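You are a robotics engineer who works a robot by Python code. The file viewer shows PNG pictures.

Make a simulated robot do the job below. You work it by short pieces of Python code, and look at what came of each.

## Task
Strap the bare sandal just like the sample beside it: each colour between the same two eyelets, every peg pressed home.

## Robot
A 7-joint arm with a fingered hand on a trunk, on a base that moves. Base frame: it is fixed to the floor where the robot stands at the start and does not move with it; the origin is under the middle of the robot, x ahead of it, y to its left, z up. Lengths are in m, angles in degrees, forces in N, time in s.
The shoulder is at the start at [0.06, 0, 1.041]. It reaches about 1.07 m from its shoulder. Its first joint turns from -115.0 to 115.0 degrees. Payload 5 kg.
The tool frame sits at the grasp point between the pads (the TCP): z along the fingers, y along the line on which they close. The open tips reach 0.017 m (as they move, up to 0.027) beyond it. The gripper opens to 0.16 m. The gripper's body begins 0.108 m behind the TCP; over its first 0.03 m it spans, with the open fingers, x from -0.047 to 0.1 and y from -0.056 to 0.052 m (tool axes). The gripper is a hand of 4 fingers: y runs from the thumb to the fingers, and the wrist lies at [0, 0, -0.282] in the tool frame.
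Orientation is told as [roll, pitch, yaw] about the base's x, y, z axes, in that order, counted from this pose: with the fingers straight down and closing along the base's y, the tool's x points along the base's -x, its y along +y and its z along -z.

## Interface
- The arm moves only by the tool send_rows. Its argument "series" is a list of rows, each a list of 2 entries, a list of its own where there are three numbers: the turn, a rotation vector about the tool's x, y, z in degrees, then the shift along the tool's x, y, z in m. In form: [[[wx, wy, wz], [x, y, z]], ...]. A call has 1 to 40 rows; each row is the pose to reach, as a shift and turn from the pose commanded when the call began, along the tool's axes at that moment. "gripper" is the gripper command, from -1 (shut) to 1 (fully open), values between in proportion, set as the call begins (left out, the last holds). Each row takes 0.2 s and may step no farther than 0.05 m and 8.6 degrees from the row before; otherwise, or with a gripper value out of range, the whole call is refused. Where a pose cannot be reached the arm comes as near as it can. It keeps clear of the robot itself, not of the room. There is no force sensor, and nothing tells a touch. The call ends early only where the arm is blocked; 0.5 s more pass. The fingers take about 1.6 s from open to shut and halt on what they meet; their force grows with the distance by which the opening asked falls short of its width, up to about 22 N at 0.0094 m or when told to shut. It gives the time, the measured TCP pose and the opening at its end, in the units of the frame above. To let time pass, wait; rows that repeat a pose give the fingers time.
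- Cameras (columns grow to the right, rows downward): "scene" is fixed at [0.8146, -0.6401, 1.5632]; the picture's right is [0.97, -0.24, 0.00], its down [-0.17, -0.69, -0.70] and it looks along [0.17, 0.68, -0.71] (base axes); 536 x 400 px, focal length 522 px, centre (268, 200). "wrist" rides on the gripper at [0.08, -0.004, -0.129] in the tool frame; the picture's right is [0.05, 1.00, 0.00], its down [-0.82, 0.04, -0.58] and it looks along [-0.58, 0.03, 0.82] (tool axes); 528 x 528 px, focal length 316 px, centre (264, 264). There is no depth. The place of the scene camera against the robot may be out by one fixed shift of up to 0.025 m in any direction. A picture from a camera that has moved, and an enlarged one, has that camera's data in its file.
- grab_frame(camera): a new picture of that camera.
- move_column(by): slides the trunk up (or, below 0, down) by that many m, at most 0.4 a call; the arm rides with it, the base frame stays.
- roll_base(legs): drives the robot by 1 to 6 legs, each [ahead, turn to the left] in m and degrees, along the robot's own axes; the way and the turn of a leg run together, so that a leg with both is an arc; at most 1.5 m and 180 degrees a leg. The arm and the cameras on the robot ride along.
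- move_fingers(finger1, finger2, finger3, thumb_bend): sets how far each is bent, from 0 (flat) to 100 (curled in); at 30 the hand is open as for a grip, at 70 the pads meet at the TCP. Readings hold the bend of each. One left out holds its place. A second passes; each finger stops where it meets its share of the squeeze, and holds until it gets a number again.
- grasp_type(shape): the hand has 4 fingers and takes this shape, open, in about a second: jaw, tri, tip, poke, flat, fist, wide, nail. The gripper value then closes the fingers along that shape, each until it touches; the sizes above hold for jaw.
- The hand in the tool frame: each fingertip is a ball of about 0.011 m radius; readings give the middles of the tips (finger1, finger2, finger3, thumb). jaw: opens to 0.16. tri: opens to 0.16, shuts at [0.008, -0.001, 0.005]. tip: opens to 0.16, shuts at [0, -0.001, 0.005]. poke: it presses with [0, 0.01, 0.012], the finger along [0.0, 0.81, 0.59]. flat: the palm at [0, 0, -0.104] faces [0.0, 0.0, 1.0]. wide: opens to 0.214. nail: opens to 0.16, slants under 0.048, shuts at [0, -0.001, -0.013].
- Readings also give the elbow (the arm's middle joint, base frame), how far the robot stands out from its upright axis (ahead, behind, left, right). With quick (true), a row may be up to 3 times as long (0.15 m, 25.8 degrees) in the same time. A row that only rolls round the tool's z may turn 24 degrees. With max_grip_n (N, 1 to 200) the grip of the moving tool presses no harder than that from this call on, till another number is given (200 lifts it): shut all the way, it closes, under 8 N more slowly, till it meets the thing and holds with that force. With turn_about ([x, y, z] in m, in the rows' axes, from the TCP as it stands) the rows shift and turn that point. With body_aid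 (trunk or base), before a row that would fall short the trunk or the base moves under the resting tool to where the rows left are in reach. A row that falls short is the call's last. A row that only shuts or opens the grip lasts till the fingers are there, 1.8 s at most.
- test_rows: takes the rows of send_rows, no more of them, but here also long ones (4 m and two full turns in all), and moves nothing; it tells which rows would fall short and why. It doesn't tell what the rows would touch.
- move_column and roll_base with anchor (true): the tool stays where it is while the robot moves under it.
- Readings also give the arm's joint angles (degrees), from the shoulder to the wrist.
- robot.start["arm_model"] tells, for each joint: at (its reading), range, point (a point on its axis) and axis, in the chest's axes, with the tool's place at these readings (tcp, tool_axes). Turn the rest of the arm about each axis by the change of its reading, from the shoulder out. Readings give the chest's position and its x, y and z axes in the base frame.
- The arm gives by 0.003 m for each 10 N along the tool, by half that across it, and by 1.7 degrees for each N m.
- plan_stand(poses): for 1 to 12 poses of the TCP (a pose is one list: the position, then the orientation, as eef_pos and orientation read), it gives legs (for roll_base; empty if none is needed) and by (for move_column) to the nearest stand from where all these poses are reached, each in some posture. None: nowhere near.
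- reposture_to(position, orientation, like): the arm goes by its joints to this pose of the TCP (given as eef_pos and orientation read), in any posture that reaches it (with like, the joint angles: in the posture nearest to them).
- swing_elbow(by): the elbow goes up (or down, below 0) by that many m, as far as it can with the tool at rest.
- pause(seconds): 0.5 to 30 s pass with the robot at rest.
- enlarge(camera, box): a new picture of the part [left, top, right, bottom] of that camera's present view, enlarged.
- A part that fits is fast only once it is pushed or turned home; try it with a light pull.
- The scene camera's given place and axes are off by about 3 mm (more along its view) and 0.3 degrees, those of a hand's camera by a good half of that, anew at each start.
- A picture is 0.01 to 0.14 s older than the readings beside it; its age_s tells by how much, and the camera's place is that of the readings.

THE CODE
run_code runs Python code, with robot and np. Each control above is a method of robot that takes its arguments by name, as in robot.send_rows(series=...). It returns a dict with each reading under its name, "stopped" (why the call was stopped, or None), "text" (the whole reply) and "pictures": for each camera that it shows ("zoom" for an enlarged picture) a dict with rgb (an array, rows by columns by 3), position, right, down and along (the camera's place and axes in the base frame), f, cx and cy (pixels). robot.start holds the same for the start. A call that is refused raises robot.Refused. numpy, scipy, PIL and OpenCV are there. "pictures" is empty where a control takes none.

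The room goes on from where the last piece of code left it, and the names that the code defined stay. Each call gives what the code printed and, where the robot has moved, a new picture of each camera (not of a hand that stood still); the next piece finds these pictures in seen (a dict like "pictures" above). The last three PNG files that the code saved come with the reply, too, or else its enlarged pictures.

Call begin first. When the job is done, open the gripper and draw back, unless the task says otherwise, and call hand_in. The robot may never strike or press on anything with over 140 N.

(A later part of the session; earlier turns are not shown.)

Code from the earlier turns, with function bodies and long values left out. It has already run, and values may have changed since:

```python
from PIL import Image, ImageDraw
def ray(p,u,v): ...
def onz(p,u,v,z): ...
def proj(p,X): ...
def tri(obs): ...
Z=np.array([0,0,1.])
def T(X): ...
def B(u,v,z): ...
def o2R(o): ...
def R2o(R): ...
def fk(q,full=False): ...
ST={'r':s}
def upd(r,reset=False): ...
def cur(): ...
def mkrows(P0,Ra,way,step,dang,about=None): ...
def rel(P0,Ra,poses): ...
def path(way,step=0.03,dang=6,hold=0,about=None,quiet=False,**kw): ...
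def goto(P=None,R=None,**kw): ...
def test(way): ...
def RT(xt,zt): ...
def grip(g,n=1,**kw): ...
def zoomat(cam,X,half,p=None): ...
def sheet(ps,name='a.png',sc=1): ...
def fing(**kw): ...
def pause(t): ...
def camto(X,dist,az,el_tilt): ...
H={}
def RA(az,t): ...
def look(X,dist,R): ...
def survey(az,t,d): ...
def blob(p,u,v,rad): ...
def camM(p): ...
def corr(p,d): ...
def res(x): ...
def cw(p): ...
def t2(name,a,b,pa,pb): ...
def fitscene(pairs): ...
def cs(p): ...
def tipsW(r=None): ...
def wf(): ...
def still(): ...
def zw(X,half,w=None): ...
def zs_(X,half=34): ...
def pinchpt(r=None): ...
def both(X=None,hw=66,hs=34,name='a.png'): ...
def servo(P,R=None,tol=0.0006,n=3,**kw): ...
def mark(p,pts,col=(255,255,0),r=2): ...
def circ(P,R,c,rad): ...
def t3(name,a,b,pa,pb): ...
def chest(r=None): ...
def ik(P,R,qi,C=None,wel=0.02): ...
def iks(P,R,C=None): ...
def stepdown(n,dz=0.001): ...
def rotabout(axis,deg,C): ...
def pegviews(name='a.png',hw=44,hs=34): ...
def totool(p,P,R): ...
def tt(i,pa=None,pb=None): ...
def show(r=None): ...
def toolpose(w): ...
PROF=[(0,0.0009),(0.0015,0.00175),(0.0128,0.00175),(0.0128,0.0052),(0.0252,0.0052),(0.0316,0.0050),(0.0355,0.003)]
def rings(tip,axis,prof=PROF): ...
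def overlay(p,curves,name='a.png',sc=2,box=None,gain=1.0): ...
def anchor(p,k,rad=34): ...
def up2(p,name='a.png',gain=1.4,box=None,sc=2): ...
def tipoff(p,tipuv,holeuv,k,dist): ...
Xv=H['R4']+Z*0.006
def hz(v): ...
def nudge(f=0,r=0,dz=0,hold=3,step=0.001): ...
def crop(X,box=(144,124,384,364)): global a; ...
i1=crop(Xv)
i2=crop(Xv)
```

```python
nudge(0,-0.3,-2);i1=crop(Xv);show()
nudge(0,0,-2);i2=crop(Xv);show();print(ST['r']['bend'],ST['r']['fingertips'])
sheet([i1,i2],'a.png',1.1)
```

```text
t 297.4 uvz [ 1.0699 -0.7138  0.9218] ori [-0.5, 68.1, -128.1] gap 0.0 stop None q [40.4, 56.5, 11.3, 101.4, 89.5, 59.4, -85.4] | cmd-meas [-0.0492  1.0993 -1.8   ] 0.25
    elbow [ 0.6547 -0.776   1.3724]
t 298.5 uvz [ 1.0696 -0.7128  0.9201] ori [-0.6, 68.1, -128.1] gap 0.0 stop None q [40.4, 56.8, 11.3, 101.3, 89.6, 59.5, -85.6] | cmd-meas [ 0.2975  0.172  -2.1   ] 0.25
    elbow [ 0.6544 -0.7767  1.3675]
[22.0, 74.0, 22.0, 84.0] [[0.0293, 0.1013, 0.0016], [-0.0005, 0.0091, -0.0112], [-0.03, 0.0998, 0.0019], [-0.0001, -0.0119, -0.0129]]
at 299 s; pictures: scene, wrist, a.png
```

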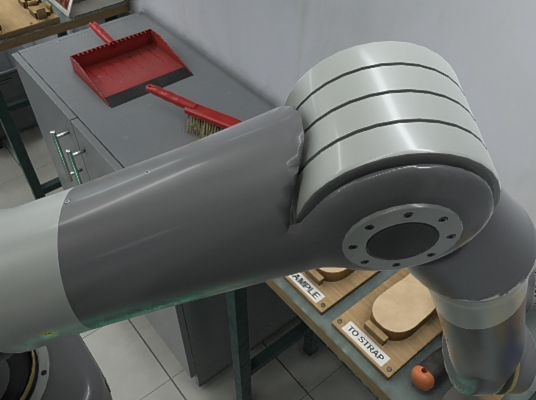

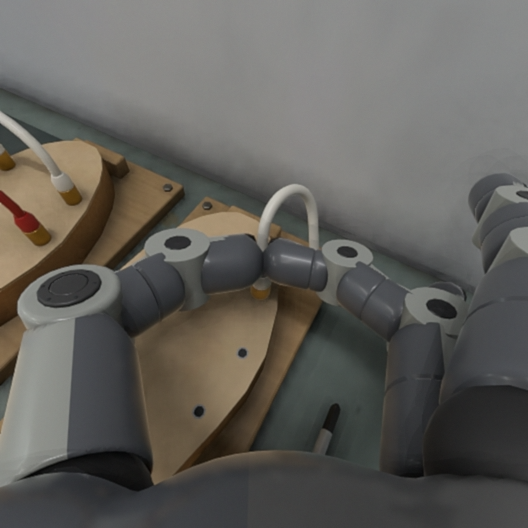

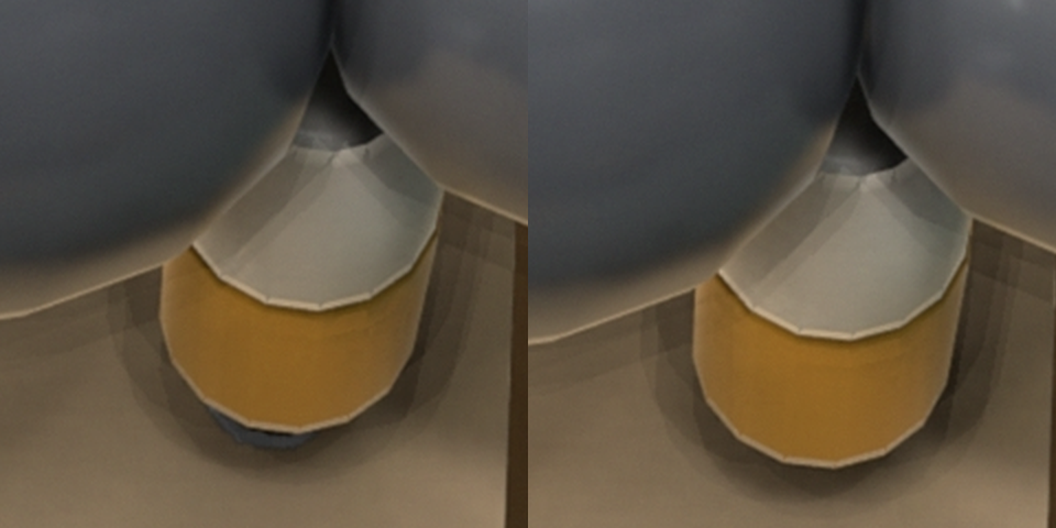

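```python
nudge(1.2,-1.2,0)
ims=[]
for i in range(4):
    nudge(0,0,-1.5);ims.append(crop(Xv));w=wf();print(round((ST['r']['eef_pos'][2]-ST['P'][2])*1000,1),T(toolpose(w)[0]),ST['r']['orientation'])
sheet(ims[:2],'a.png',1.1);sheet(ims[2:],'b.png',1.1)
```

```text
2.5 [ 1.0715 -0.7106  0.9192] [-0.6, 68.1, -128.1]
3.8 [ 1.0706 -0.7085  0.9191] [-0.5, 68.1, -128.1]
2.6 [ 1.0723 -0.7096  0.9177] [-0.5, 68.1, -128.1]
4.0 [ 1.0711 -0.7082  0.9175] [-0.4, 68.2, -128.0]
at 304 s; pictures: scene, wrist, a.png, b.png
```

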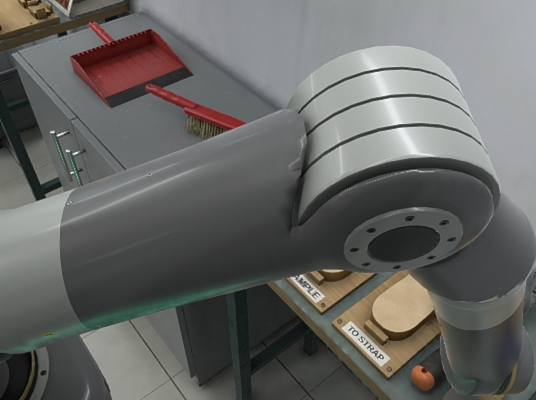

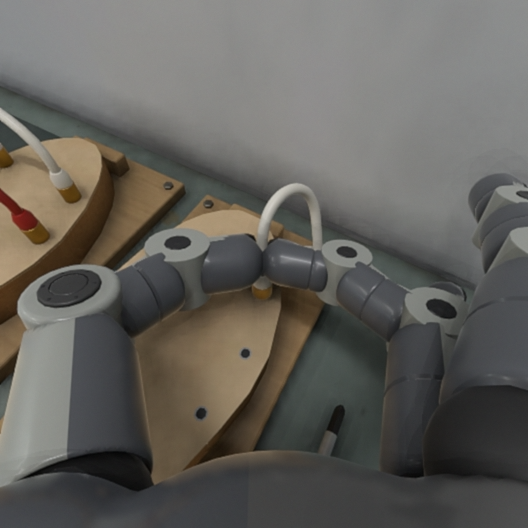

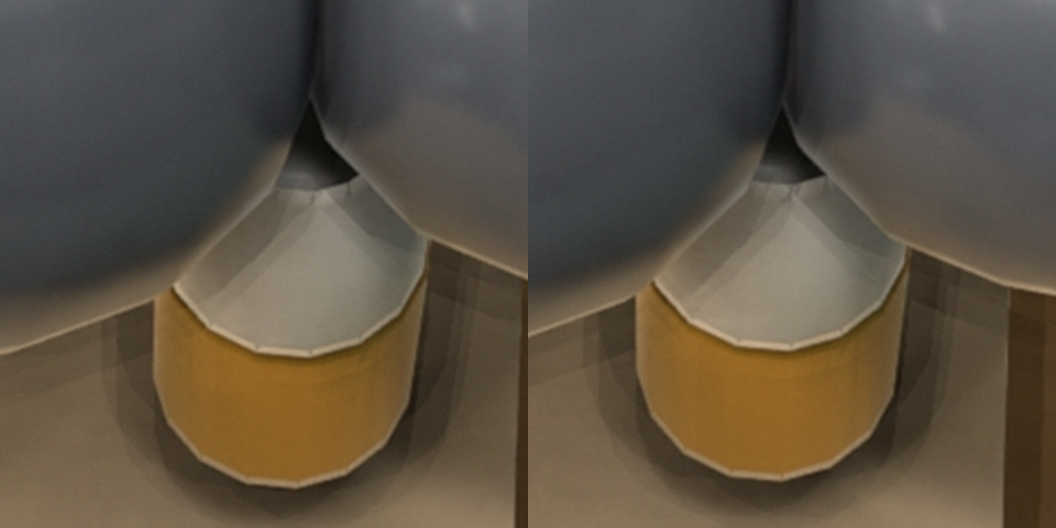

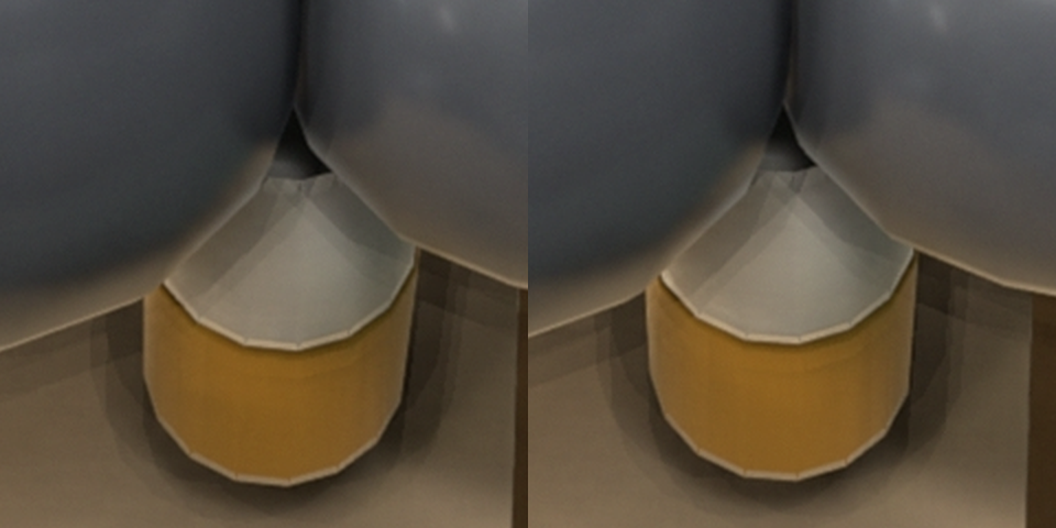

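```python
a=zw((H['R4']+H['R3'])/2+Z*0.005,55);a=anchor(a,'R3',30)
c=proj(a,H['R4']+Z*0.008);bx=(int(c[0]-90),int(c[1]-90),int(c[0]+90),int(c[1]+90))
overlay(a,rings(H['R4']-Z*0.0128,Z,PROF[3:]),gain=1.5,box=bx,sc=5)
```

```text
anchor R3 [217.8 443.8] [1.2193 0.457  0.    ]
at 304 s; pictures: a.png
```

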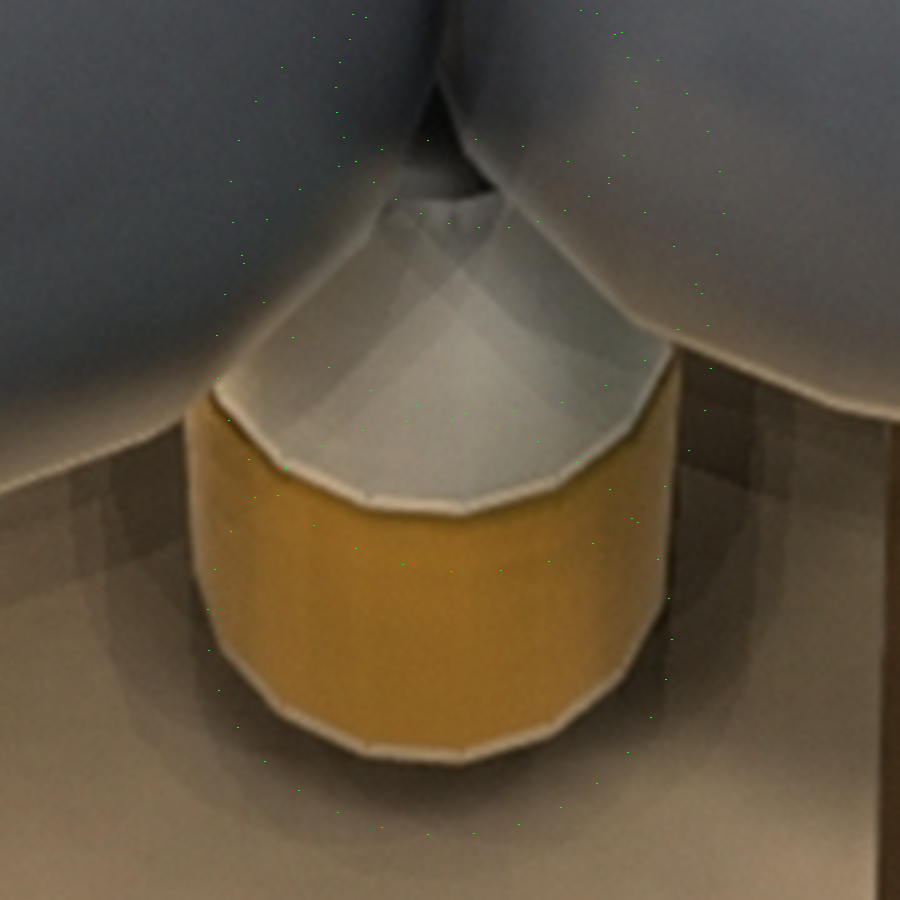

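```python
def overlay(p,curves,name='a.png',sc=2,box=None,gain=1.0):
    im=Image.fromarray(np.clip(p['rgb']*gain,0,255).astype(np.uint8))
    x0,y0=(box[0],box[1]) if box else (0,0)
    if box: im=im.crop(box)
    im=im.resize((int(im.width*sc),int(im.height*sc)),Image.LANCZOS);d=ImageDraw.Draw(im)
    for c in curves:
        for X in c:
            u,v=(proj(p,X)-[x0,y0])*sc;d.rectangle([u-0.6,v-0.6,u+0.6,v+0.6],fill=(0,255,0))
    if name: im.save(name)
    return np.array(im)
def depthview(k,ka,half=55):
    global a
    a=zw((H[k]+H[ka])/2+Z*0.005,half);a=anchor(a,ka,30)
    c=proj(a,H[k]+Z*0.008);bx=(int(c[0]-88),int(c[1]-88),int(c[0]+88),int(c[1]+88))
    return overlay(a,rings(H[k]-Z*0.0128,Z,PROF[3:5]),name=None,gain=1.5,box=bx,sc=3)
grip(-1,n=3,max_grip_n=15)
ims=[]
for i in range(2):
    nudge(0,0.2,-1.5);ims.append(depthview('R4','R3'));print(round((ST['r']['eef_pos'][2]-ST['P'][2])*1000,1),T(ST['r']['eef_pos']),ST['r']['orientation'],ST['r']['fingertips'])
sheet(ims)
```

```text
grip -1 gap 0.0 bend [26.0, 75.0, 26.0, 85.0] tips [[0.0296, 0.0959, 0.004], [0.0003, 0.0093, -0.0125], [-0.0306, 0.095, 0.0032], [-0.0001, -0.0119, -0.0129]] None
anchor R3 [223. 441.] [0.883  1.0401 0.    ]
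5.2 [ 1.0716 -0.7112  0.9157] [-0.4, 68.1, -128.0] [[0.0307, 0.0949, 0.0038], [0.0003, 0.0093, -0.0125], [-0.0306, 0.095, 0.0032], [-0.0001, -0.0119, -0.0129]]
anchor R3 [226.3 446.4] [0.7047 1.3289 0.    ]
5.8 [ 1.0708 -0.7107  0.9148] [-0.5, 68.1, -128.0] [[0.0307, 0.0949, 0.0038], [0.0003, 0.0093, -0.0125], [-0.0306, 0.095, 0.0032], [-0.0001, -0.0119, -0.0129]]
at 307 s; pictures: scene, wrist, a.png
```

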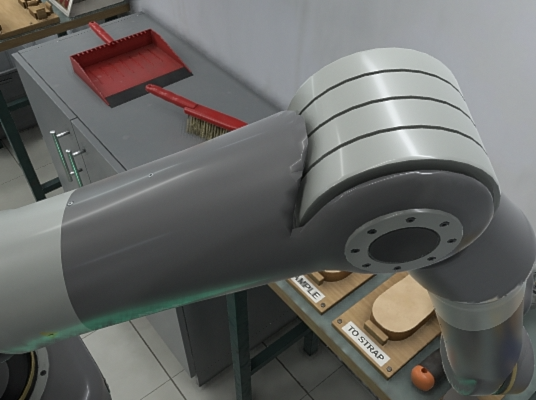

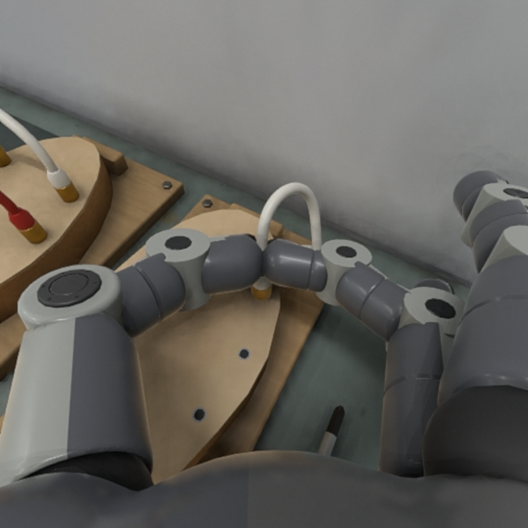

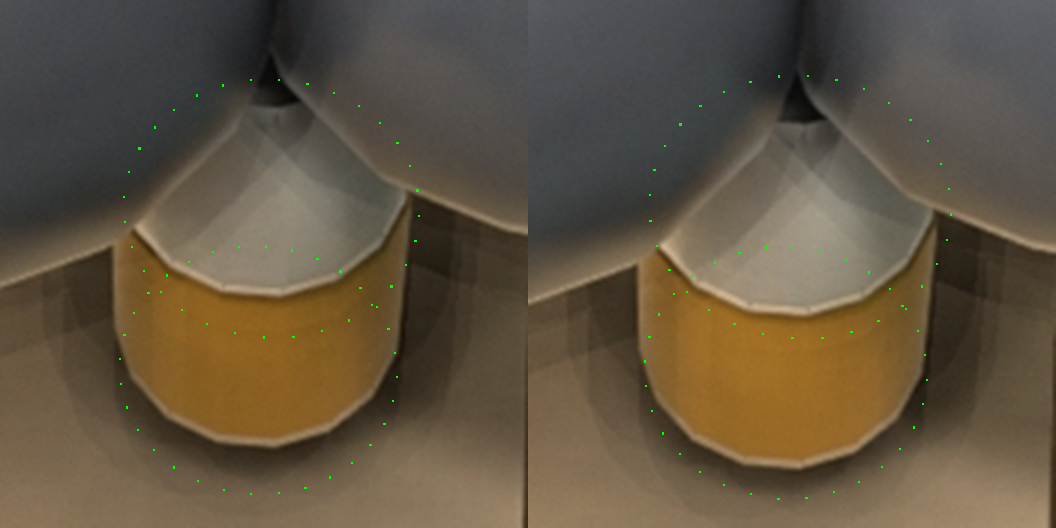

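```python
ims=[]
for i in range(2):
    nudge(0.3,0.3,-1.5);ims.append(depthview('R4','R3'));print(round((ST['r']['eef_pos'][2]-ST['P'][2])*1000,1),T(ST['r']['eef_pos']),ST['r']['orientation'],ST['r']['fingertips'])
sheet(ims)
```

```text
anchor R3 [220.5 445.8] [0.6108 0.4751 0.    ]
3.3 [ 1.0712 -0.7109  0.9108] [-0.5, 68.1, -128.1] [[0.0307, 0.0949, 0.0038], [0.0003, 0.0093, -0.0125], [-0.0306, 0.095, 0.0032], [-0.0001, -0.0119, -0.0129]]
anchor R3 [225.6 450.9] [0.8412 1.274  0.    ]
5.6 [ 1.0721 -0.7117  0.9116] [-0.6, 68.1, -128.1] [[0.0307, 0.0949, 0.0038], [0.0003, 0.0093, -0.0125], [-0.0306, 0.095, 0.0032], [-0.0001, -0.0119, -0.0129]]
at 309 s; pictures: scene, wrist, a.png
```

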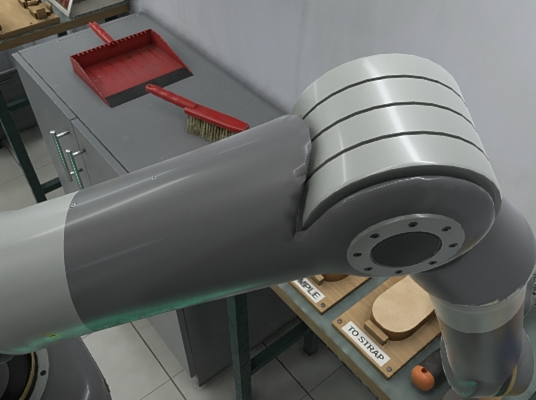

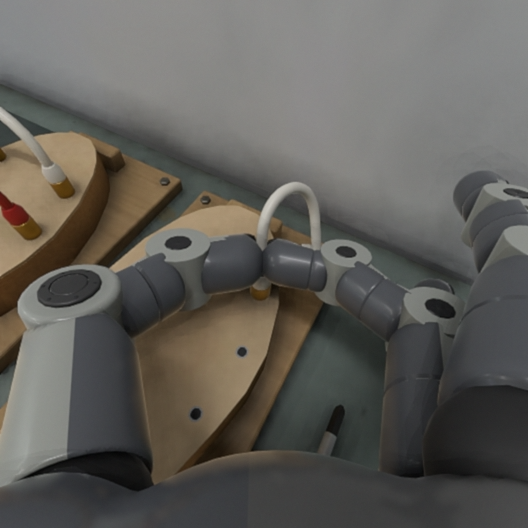

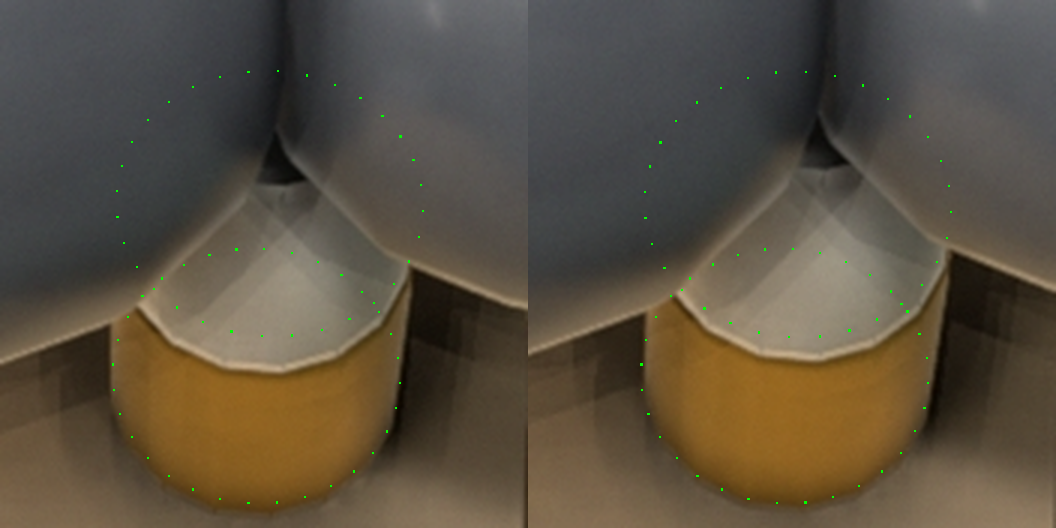

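```python
nudge(0,0,5.0,step=0.002);i1=depthview('R4','R3');print(round((ST['r']['eef_pos'][2]-ST['P'][2])*1000,1))
nudge(0,0,2.5);i2=depthview('R4','R3');print(round((ST['r']['eef_pos'][2]-ST['P'][2])*1000,1))
sheet([i1,i2],'a.png')
nudge(0,0,-1.5)
grip(-0.75,n=6,max_grip_n=200)
goto(ST['P']-hz(ST['R'][:,2])*0.04+Z*0.02,step=0.005,hold=5)
a=zw(H['R4']+Z*0.02,110);up2(a,'b.png',sc=1.5)
```

```text
anchor R3 [218.  454.4] [1.5975 1.1233 0.    ]
2.1
anchor R3 [212.9 443.3] [1.1764 0.2251 0.    ]
0.7
grip -0.75 gap 0.021 bend [1.0, 71.0, 5.0, 55.0] tips [[0.0293, 0.1246, -0.015], [-0.0001, 0.0198, -0.0122], [-0.0306, 0.1193, -0.0108], [-0.0003, -0.0223, -0.0138]] None
t 318.4 uvz [ 1.0376 -0.7301  0.9319] ori [-0.6, 67.9, -127.8] gap 0.021 stop None q [43.5, 53.9, 10.3, 105.4, 85.7, 62.4, -86.6] | cmd-meas [-1.4798 -0.3196  0.1   ] 0.36
    elbow [ 0.636  -0.7854  1.386 ]
at 318 s; pictures: scene, wrist, a.png, b.png
```

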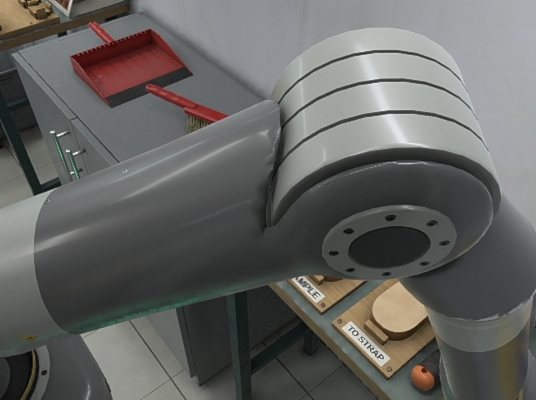

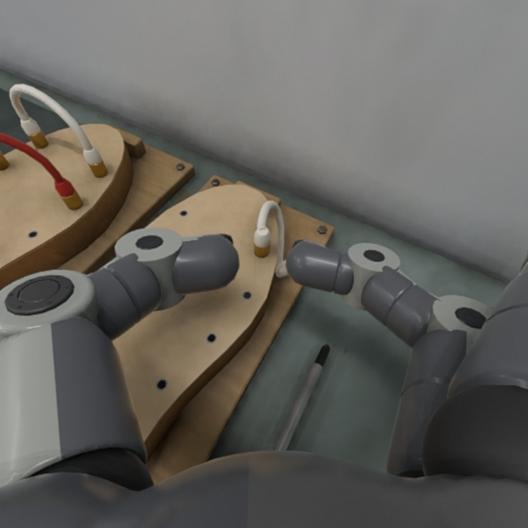

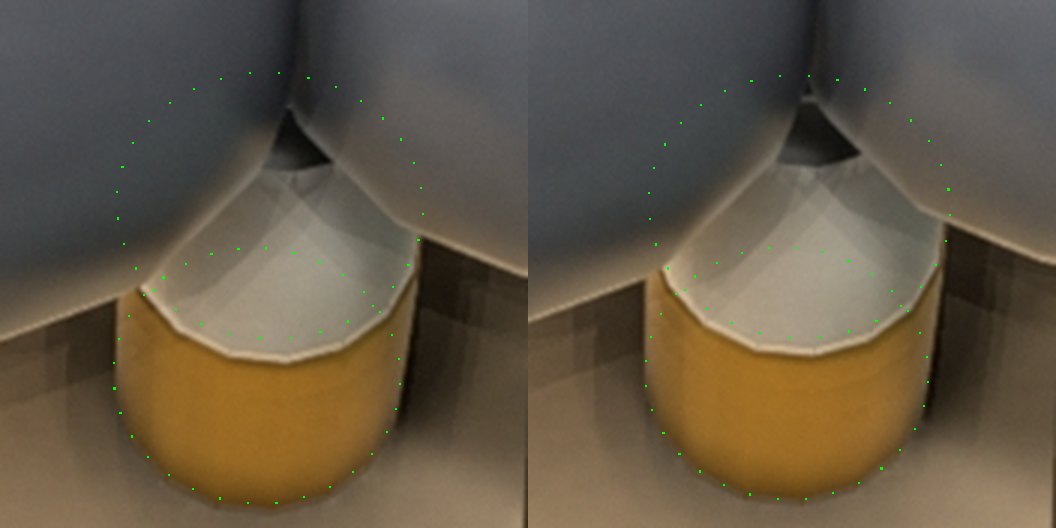

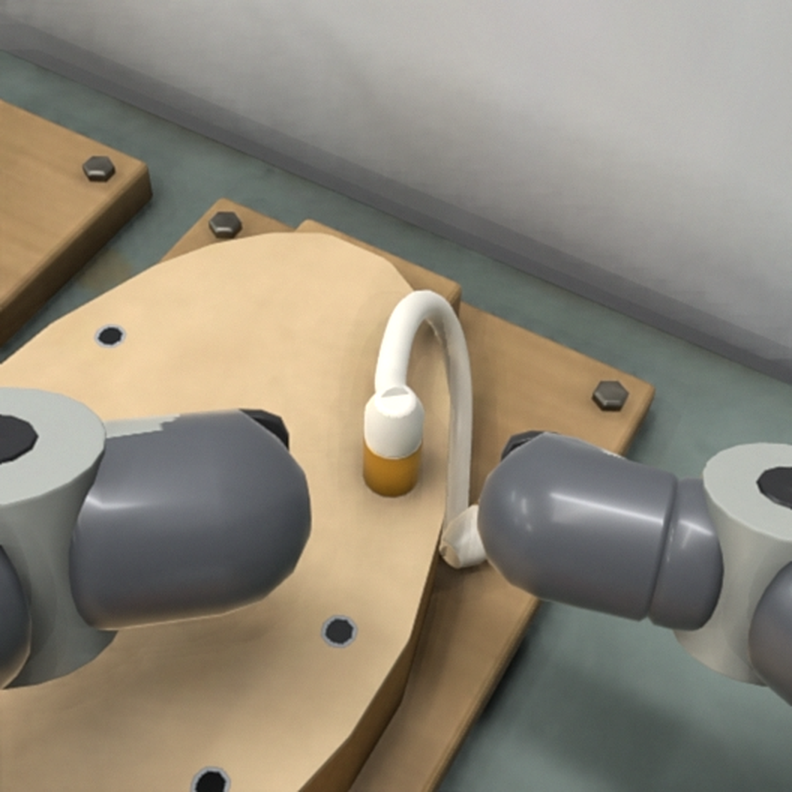

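```python
goto(ST['P']+Z*0.08,step=0.02)
path([(B(1.0,-0.70,1.04),RA(35,45)),(B(1.0,-0.70,1.04),RA(70,15)),(B(1.02,-0.72,1.02),RA(120,0)),(B(1.02,-0.735,0.99),RA(180,0))],hold=3)
X=B(1.08,-0.735,0.885)
a=zw(X,66);b=zs_(X,34);sheet([a,b])
```

```text
t 319.7 uvz [ 1.0359 -0.7312  1.0088] ori [-0.5, 67.8, -127.7] gap 0.021 stop None q [43.0, 43.7, 9.7, 108.7, 82.8, 61.8, -78.0] | cmd-meas [0.1352 0.8126 3.2   ] 0.38
    elbow [ 0.6062 -0.7556  1.4419]
t 326.7 uvz [ 1.02   -0.7353  0.991 ] ori [0.2, 0.3, 24.6] gap 0.0209 stop None q [21.7, 45.0, 10.0, 75.9, -27.5, 70.6, -120.2] | cmd-meas [-0.0172  0.2997 -1.    ] 0.37
    elbow [ 0.6703 -0.6661  1.436 ]
at 327 s; pictures: scene, wrist, a.png
```

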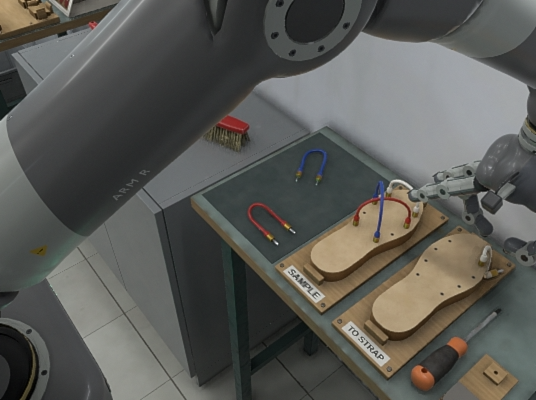

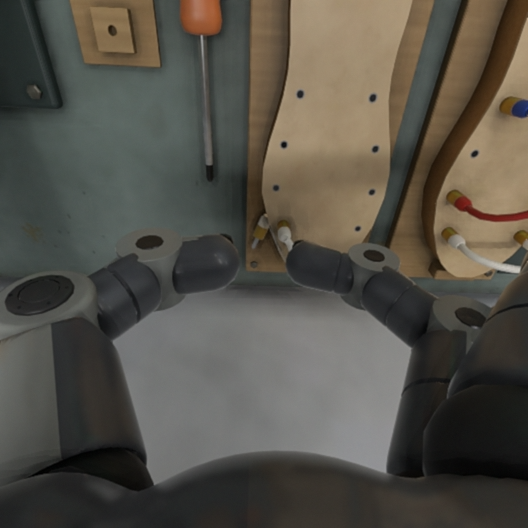

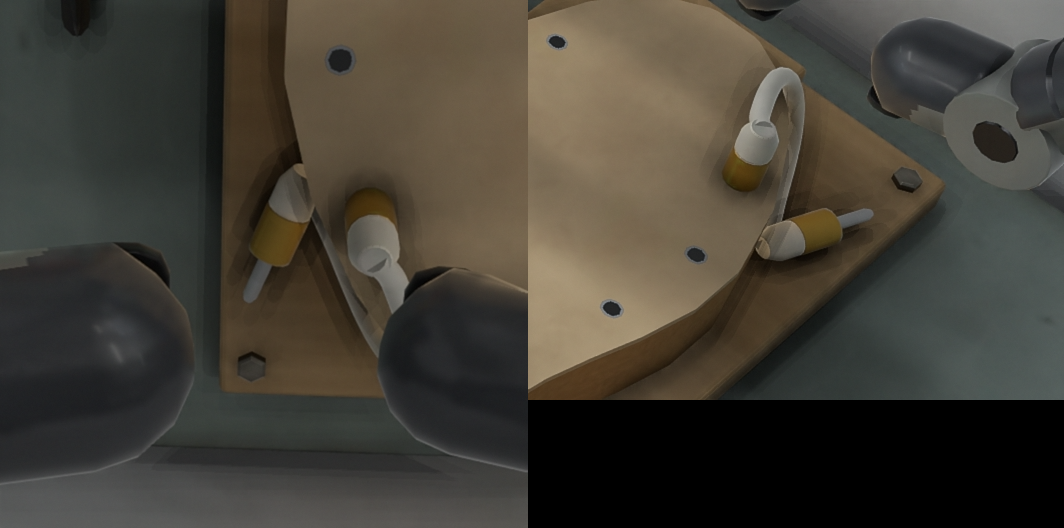

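```python
b0=b
goto(B(1.02,-0.69,1.0),RA(130,0),hold=3)
a=zw(B(1.085,-0.71,0.90),44)
b=zs_(B(1.064,-0.578,0.90),34)
sheet([a,b0],'a.png');sheet([b0,b],'b.png')
```

```text
t 329.2 uvz [ 1.0215 -0.6895  1.0006] ori [-0.1, 0.2, -25.2] gap 0.0209 stop None q [11.5, 42.4, 0.0, 78.3, -19.2, 69.8, -71.2] | cmd-meas [-1.4524 -0.5317 -0.6   ] 0.37
    elbow [ 0.6716 -0.6204  1.449 ]
at 329 s; pictures: scene, wrist, a.png, b.png
```

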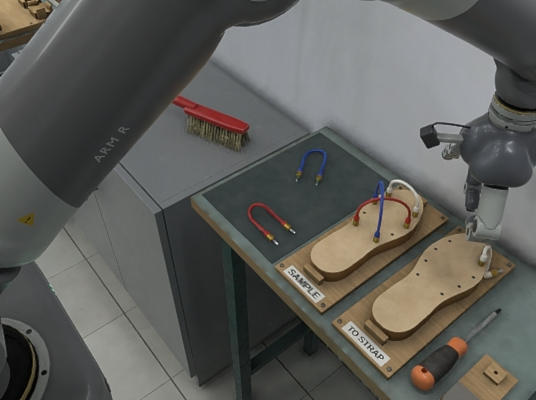

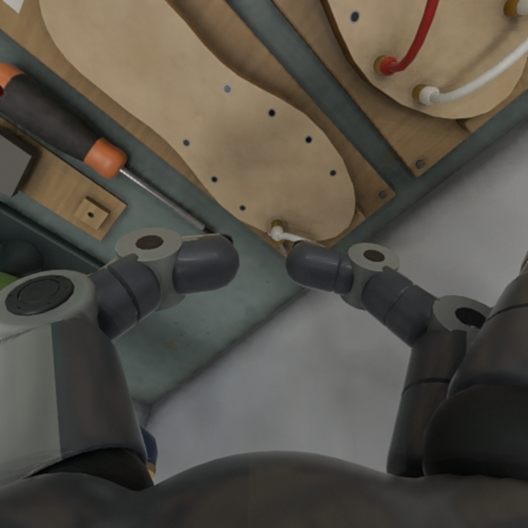

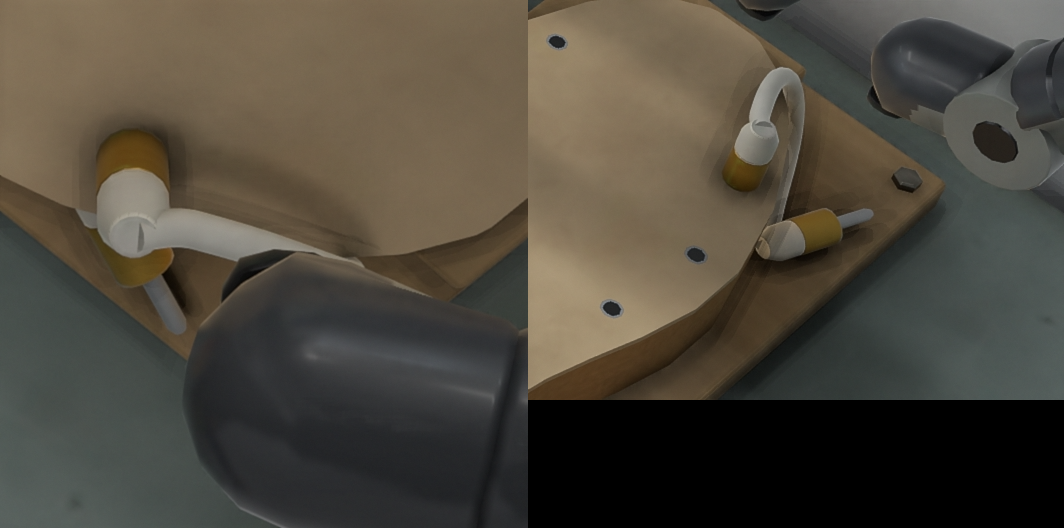

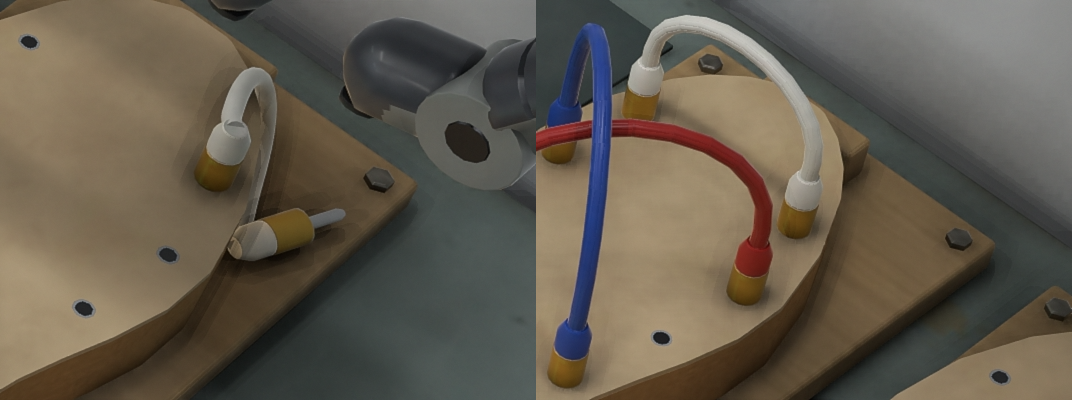

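```python
grip(-0.2,n=6)
a=zw(B(1.085,-0.71,0.90),44)
up2(a,'a.png',gain=1.5)
Image.fromarray(b0['rgb'][40:280,160:400]).resize((960,960),Image.LANCZOS).save('b.png')
```

```text
grip -0.2 gap 0.064 bend [1.0, 55.0, 1.0, 46.0] tips [[0.0293, 0.1246, -0.015], [-0.0005, 0.0431, 0.0008], [-0.0294, 0.1247, -0.0157], [0.0011, -0.045, -0.0013]] None
at 331 s; pictures: scene, wrist, a.png, b.png
```

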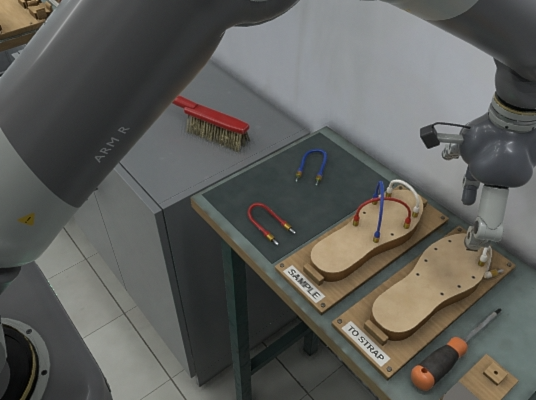

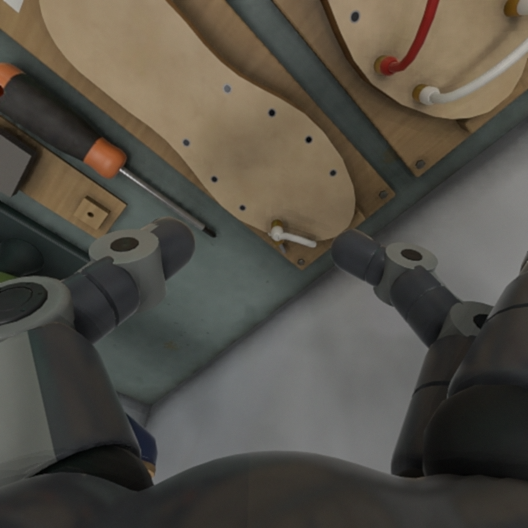

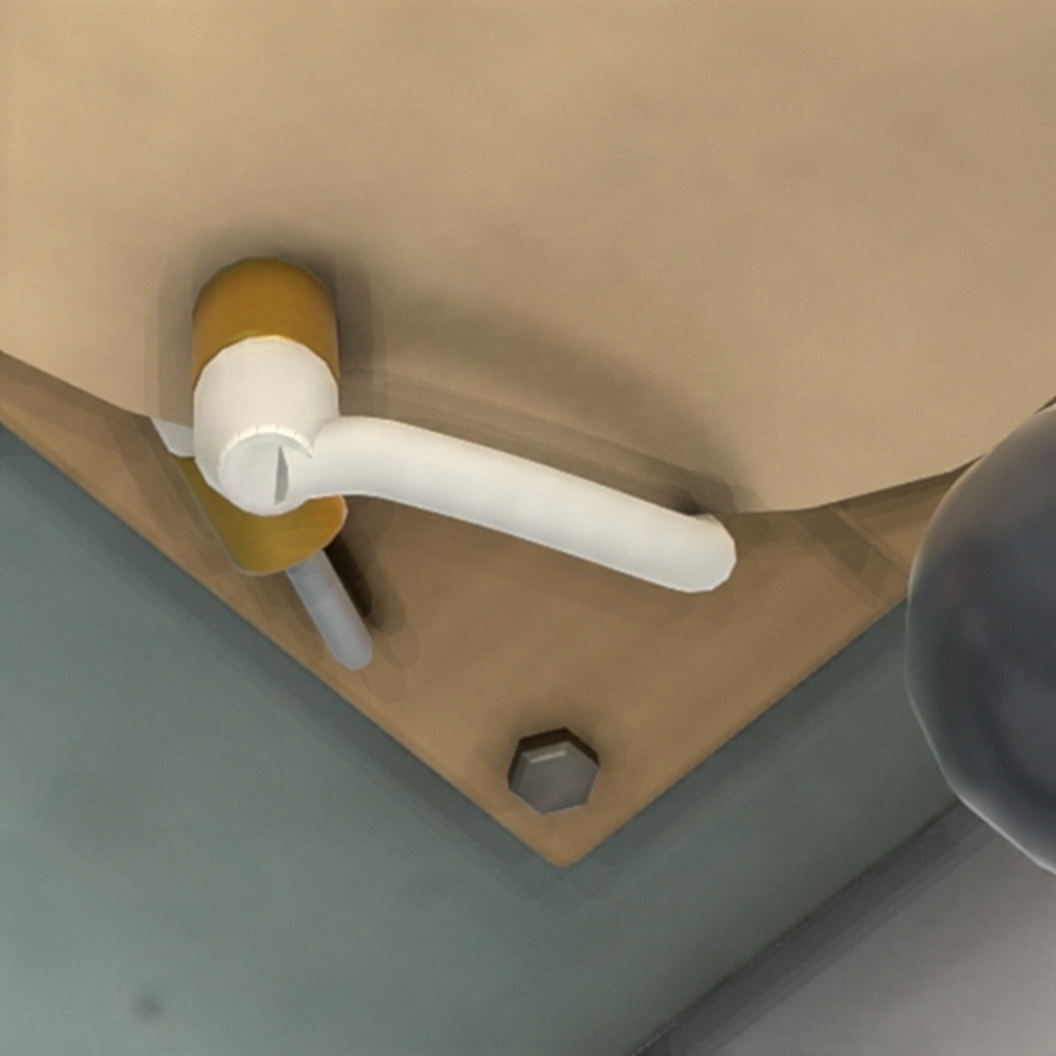

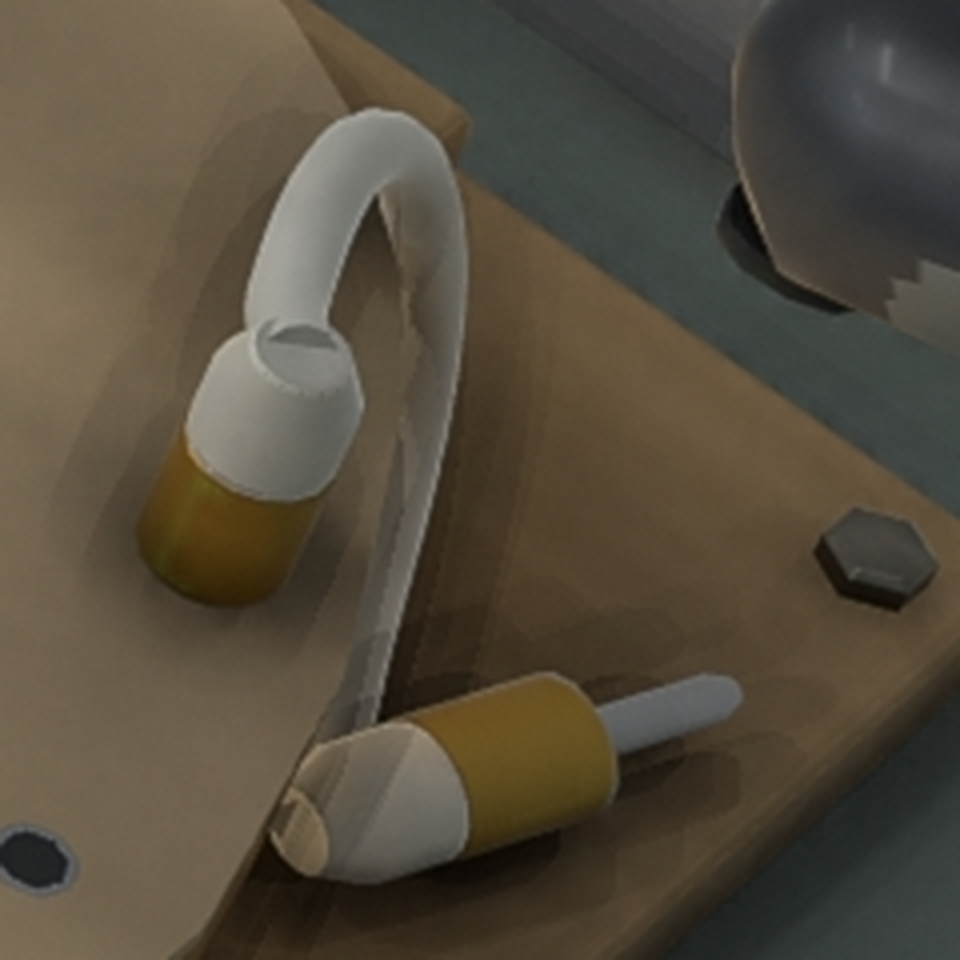

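```python
def dens(pl,n=20):
    pl=np.array(pl,float);return np.concatenate([np.linspace(pl[i],pl[i+1],n,endpoint=False) for i in range(len(pl)-1)]+[pl[-1:]])
def curve3(pa,la,pb,lb):
    out=[]
    for uv in la:
        best=min((tri([(pa,*uv),(pb,*q)]) for q in dens(lb)),key=lambda t:t[1][0]);out.append(best[0]);print(uv,T(best[0]),round(best[1][0]*1000,2))
    return np.array(out)
la=np.array([(264,470),(360,455),(450,478),(550,508),(640,540),(700,556)])/2
lb=np.array([(305,365),(290,300),(300,240),(330,180),(380,145),(420,190),(435,270),(430,380)])/4+[160,40]
C=curve3(a,la,b0,lb)
print(tri([(a,360/2,660/2),(b0,738/4+160,692/4+40)]),T(tri([(a,360/2,660/2),(b0,738/4+160,692/4+40)])[0]))
print('bolt',T(tri([(a,553/2,778/2),(b0,876/4+160,550/4+40)])[0]))
```

```text
[132. 235.] [ 1.0623 -0.7138  0.9138] 0.01
[180.  227.5] [ 1.0691 -0.7112  0.9069] 0.01
[225. 239.] [ 1.0749 -0.7082  0.9071] 0.03
[275. 254.] [ 1.0942 -0.7136  0.8821] 0.0
[320. 270.] [ 1.0981 -0.7088  0.8882] 0.0
[350. 278.] [ 1.1011 -0.7058  0.8896] 0.49
(array([ 1.3091, -0.2164,  0.866 ]), array([0.0003, 0.0003])) [ 1.1015 -0.7398  0.866 ]
bolt [ 1.1234 -0.7379  0.863 ]
at 331 s; pictures: none, as the robot has not moved
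```

```python
HP=np.array([[0.1,0.02,-0.108],[0.1,-0.02,-0.108],[0.1,0.02,-0.15],[0.1,-0.02,-0.15],[-0.065,0,-0.128],[-0.065,0,-0.16],
 [0.041,0.13,-0.015],[-0.041,0.13,-0.015],[0.03,0.137,-0.015],[-0.03,0.137,-0.015],[0.03,0.125,-0.002],[-0.03,0.125,-0.002],[0.041,0.095,0.004],[-0.041,0.095,0.004],
 [0.016,-0.088,-0.045],[-0.016,-0.088,-0.045],[0.047,0.05,-0.108],[-0.047,0.05,-0.108],[0.047,-0.056,-0.12],[-0.047,-0.056,-0.12],
 [0.05,0,-0.282],[-0.05,0,-0.282],[0,0.05,-0.282],[0,-0.05,-0.282]])
def wallu(P,R): return max(T(P+R@h)[0] for h in HP)
def wallchk(way):
    ps=mkrows(ST['P'],ST['R'],way,0.01,3);m=max(wallu(*p) for p in ps);print('max u',round(m,4));return m
_path=path
def path(way,**kw):
    ps=mkrows(ST['P'],ST['R'],way,0.01,3);m=max(wallu(*p) for p in ps)
    if m>1.166 and m>wallu(ST['P'],ST['R'])+0.0005: raise Exception('wall %.4f'%m)
    return _path(way,**kw)
grip(-0.8,n=6)
G=B(1.080,-0.7065,0.9045);Rp=RA(10,15)
Pp=G-Rp@np.array([0,-0.0005,-0.0055]);print(T(Pp),wallu(Pp,Rp))
path([(B(0.99,-0.69,1.02),RA(125,0)),(B(0.99,-0.70,1.02),RA(60,5)),(B(1.02,-0.70,1.0),RA(10,15)),(Pp+Z*0.03,Rp)],hold=3)
both(G,hw=55)
```

```text
grip -0.8 gap 0.0157 bend [1.0, 72.0, 1.0, 57.0] tips [[0.0293, 0.1246, -0.015], [-0.0001, 0.0189, -0.0118], [-0.0294, 0.1247, -0.0157], [-0.0004, -0.0209, -0.0144]] None
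[ 1.0815 -0.7067  0.8992] 1.1525589941685634
t 340.1 uvz [ 1.0812 -0.7089  0.9274] ori [-0.1, 15.0, -145.2] gap 0.0157 stop None q [0.8, 50.1, -21.2, 81.1, 21.7, 48.5, 29.9] | cmd-meas [0.3104 2.1392 1.7874] 0.34
    elbow [ 0.706  -0.5787  1.4066]
at 340 s; pictures: scene, wrist, a.png
```

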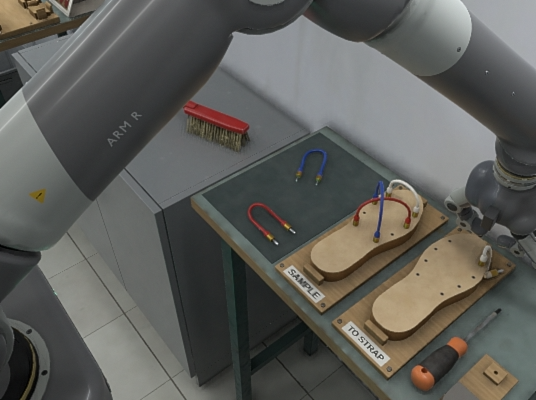

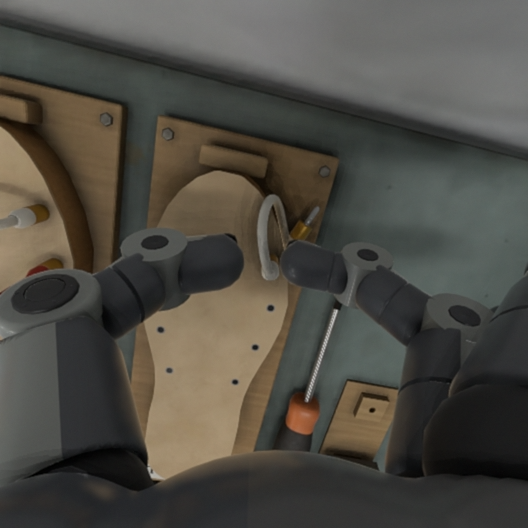

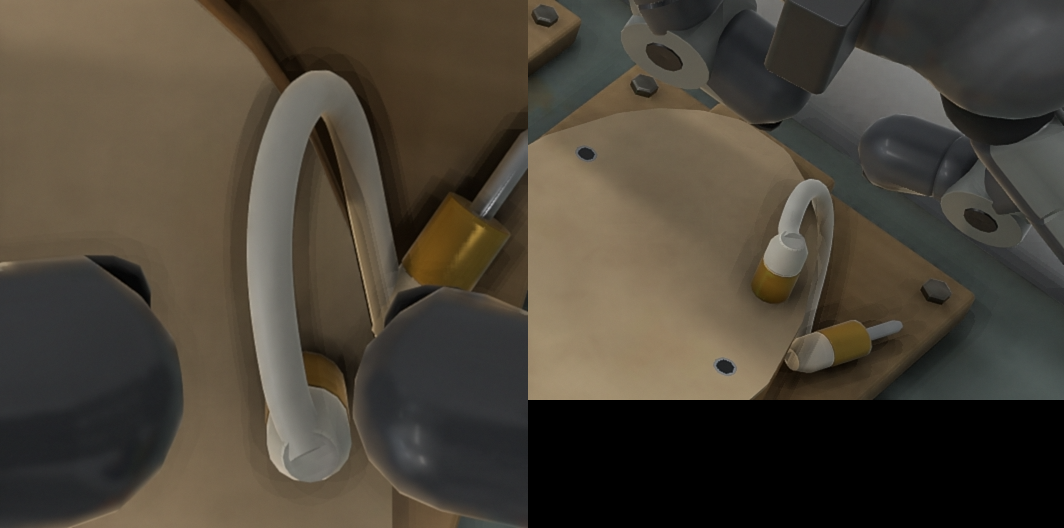

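```python
a2=zw(G,55)
lb2=[(309,455),(288,400),(274,330),(270,260),(274,190),(292,130),(320,92),(345,125),(365,200)]
C=curve3(a,la,a2,lb2)
C2=curve3(a,np.array([(500,493),(600,525)])/2,a2,lb2)
```

```text
[132. 235.] [ 1.0634 -0.7148  0.9113] 0.02
[180.  227.5] [ 1.0692 -0.7112  0.9069] 0.02
[225. 239.] [ 1.0756 -0.7087  0.9055] 0.01
[275. 254.] [ 1.0841 -0.7067  0.9021] 0.03
[320. 270.] [ 1.0942 -0.7066  0.8952] 0.19
[350. 278.] [ 1.0956 -0.7048  0.8995] 1.88
[250.  246.5] [ 1.0796 -0.7076  0.9041] 0.06
[300.  262.5] [ 1.089  -0.7062  0.8994] 0.02
at 340 s; pictures: 483_zoom.png
```

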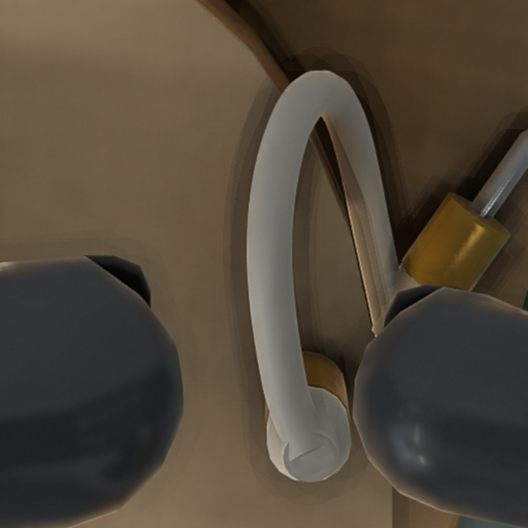

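```python
G=B(1.0796,-0.7076,0.9041)
Pp=G-Rp@np.array([0,0.0,-0.0065]);print(T(Pp))
goto(Pp+Z*0.010,Rp,step=0.005,hold=2)
i1=zw(G,44)
goto(Pp,Rp,step=0.003,hold=2)
i2=zw(G,44);sheet([i1,i2],'a.png')
b=zs_(G,34);sheet([b],'b.png')
```

```text
[ 1.0813 -0.7073  0.8978]
t 341.6 uvz [ 1.081  -0.7087  0.9079] ori [-0.1, 15.0, -145.2] gap 0.0157 stop None q [1.3, 51.9, -20.3, 81.0, 23.0, 46.4, 29.7] | cmd-meas [ 0.2189  1.4026 -0.0785] 0.34
    elbow [ 0.7156 -0.5817  1.3992]
t 342.9 uvz [ 1.0806 -0.7064  0.8967] ori [-0.2, 15.0, -145.4] gap 0.0157 stop None q [1.6, 52.5, -19.9, 81.1, 23.6, 45.5, 29.5] | cmd-meas [ 0.705  -0.9069  1.1215] 0.25
    elbow [ 0.7161 -0.5835  1.3933]
at 343 s; pictures: scene, wrist, a.png, b.png
```

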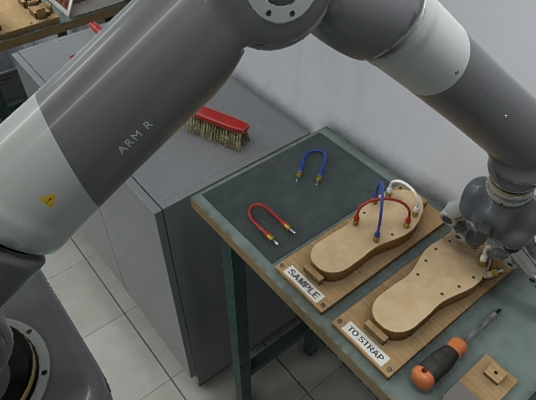

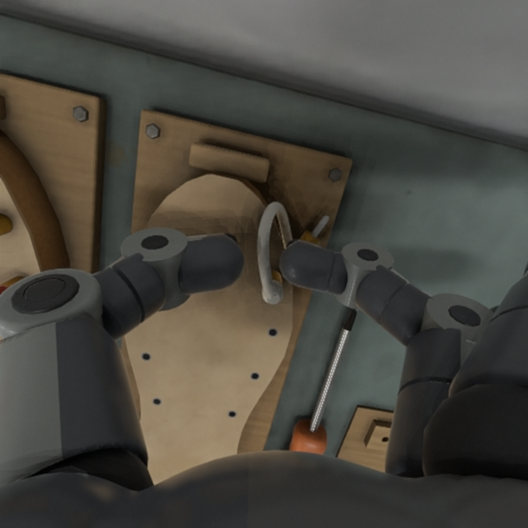

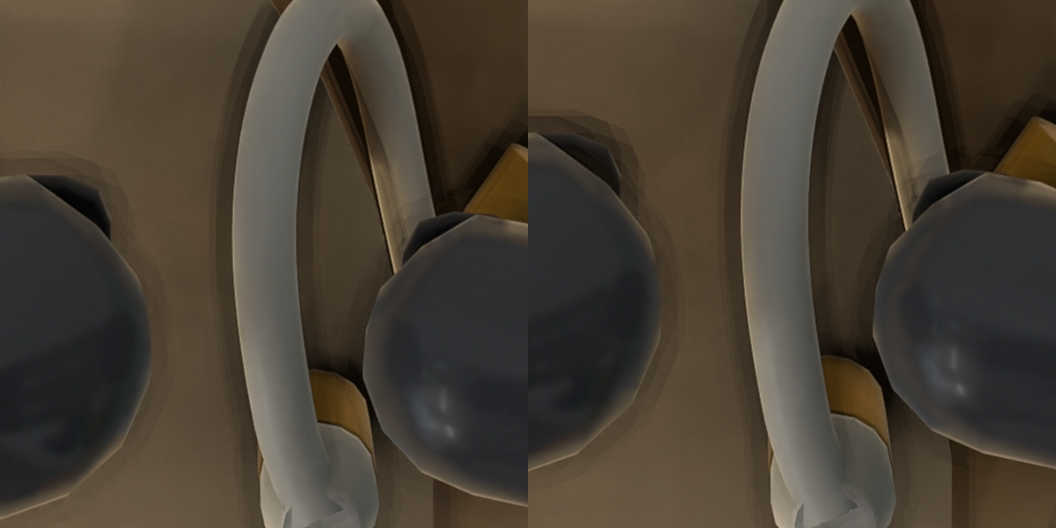

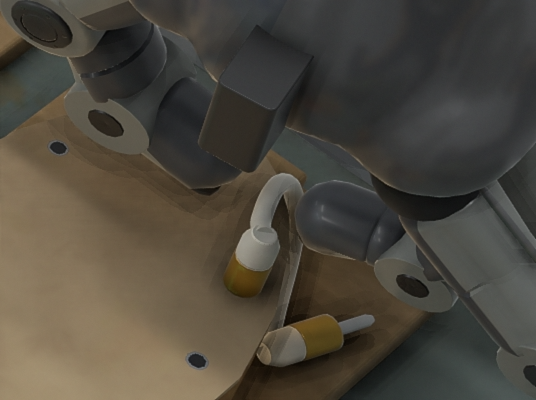

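```python
grip(-1,n=10,max_grip_n=3)
both(G,hw=66)
```

```text
grip -1 gap 0.0 bend [15.0, 74.0, 14.0, 84.0] tips [[0.0306, 0.1096, -0.0038], [0.0007, 0.0085, -0.011], [-0.0306, 0.1117, -0.0039], [-0.0003, -0.0126, -0.0129]] None
at 346 s; pictures: scene, wrist, a.png
```

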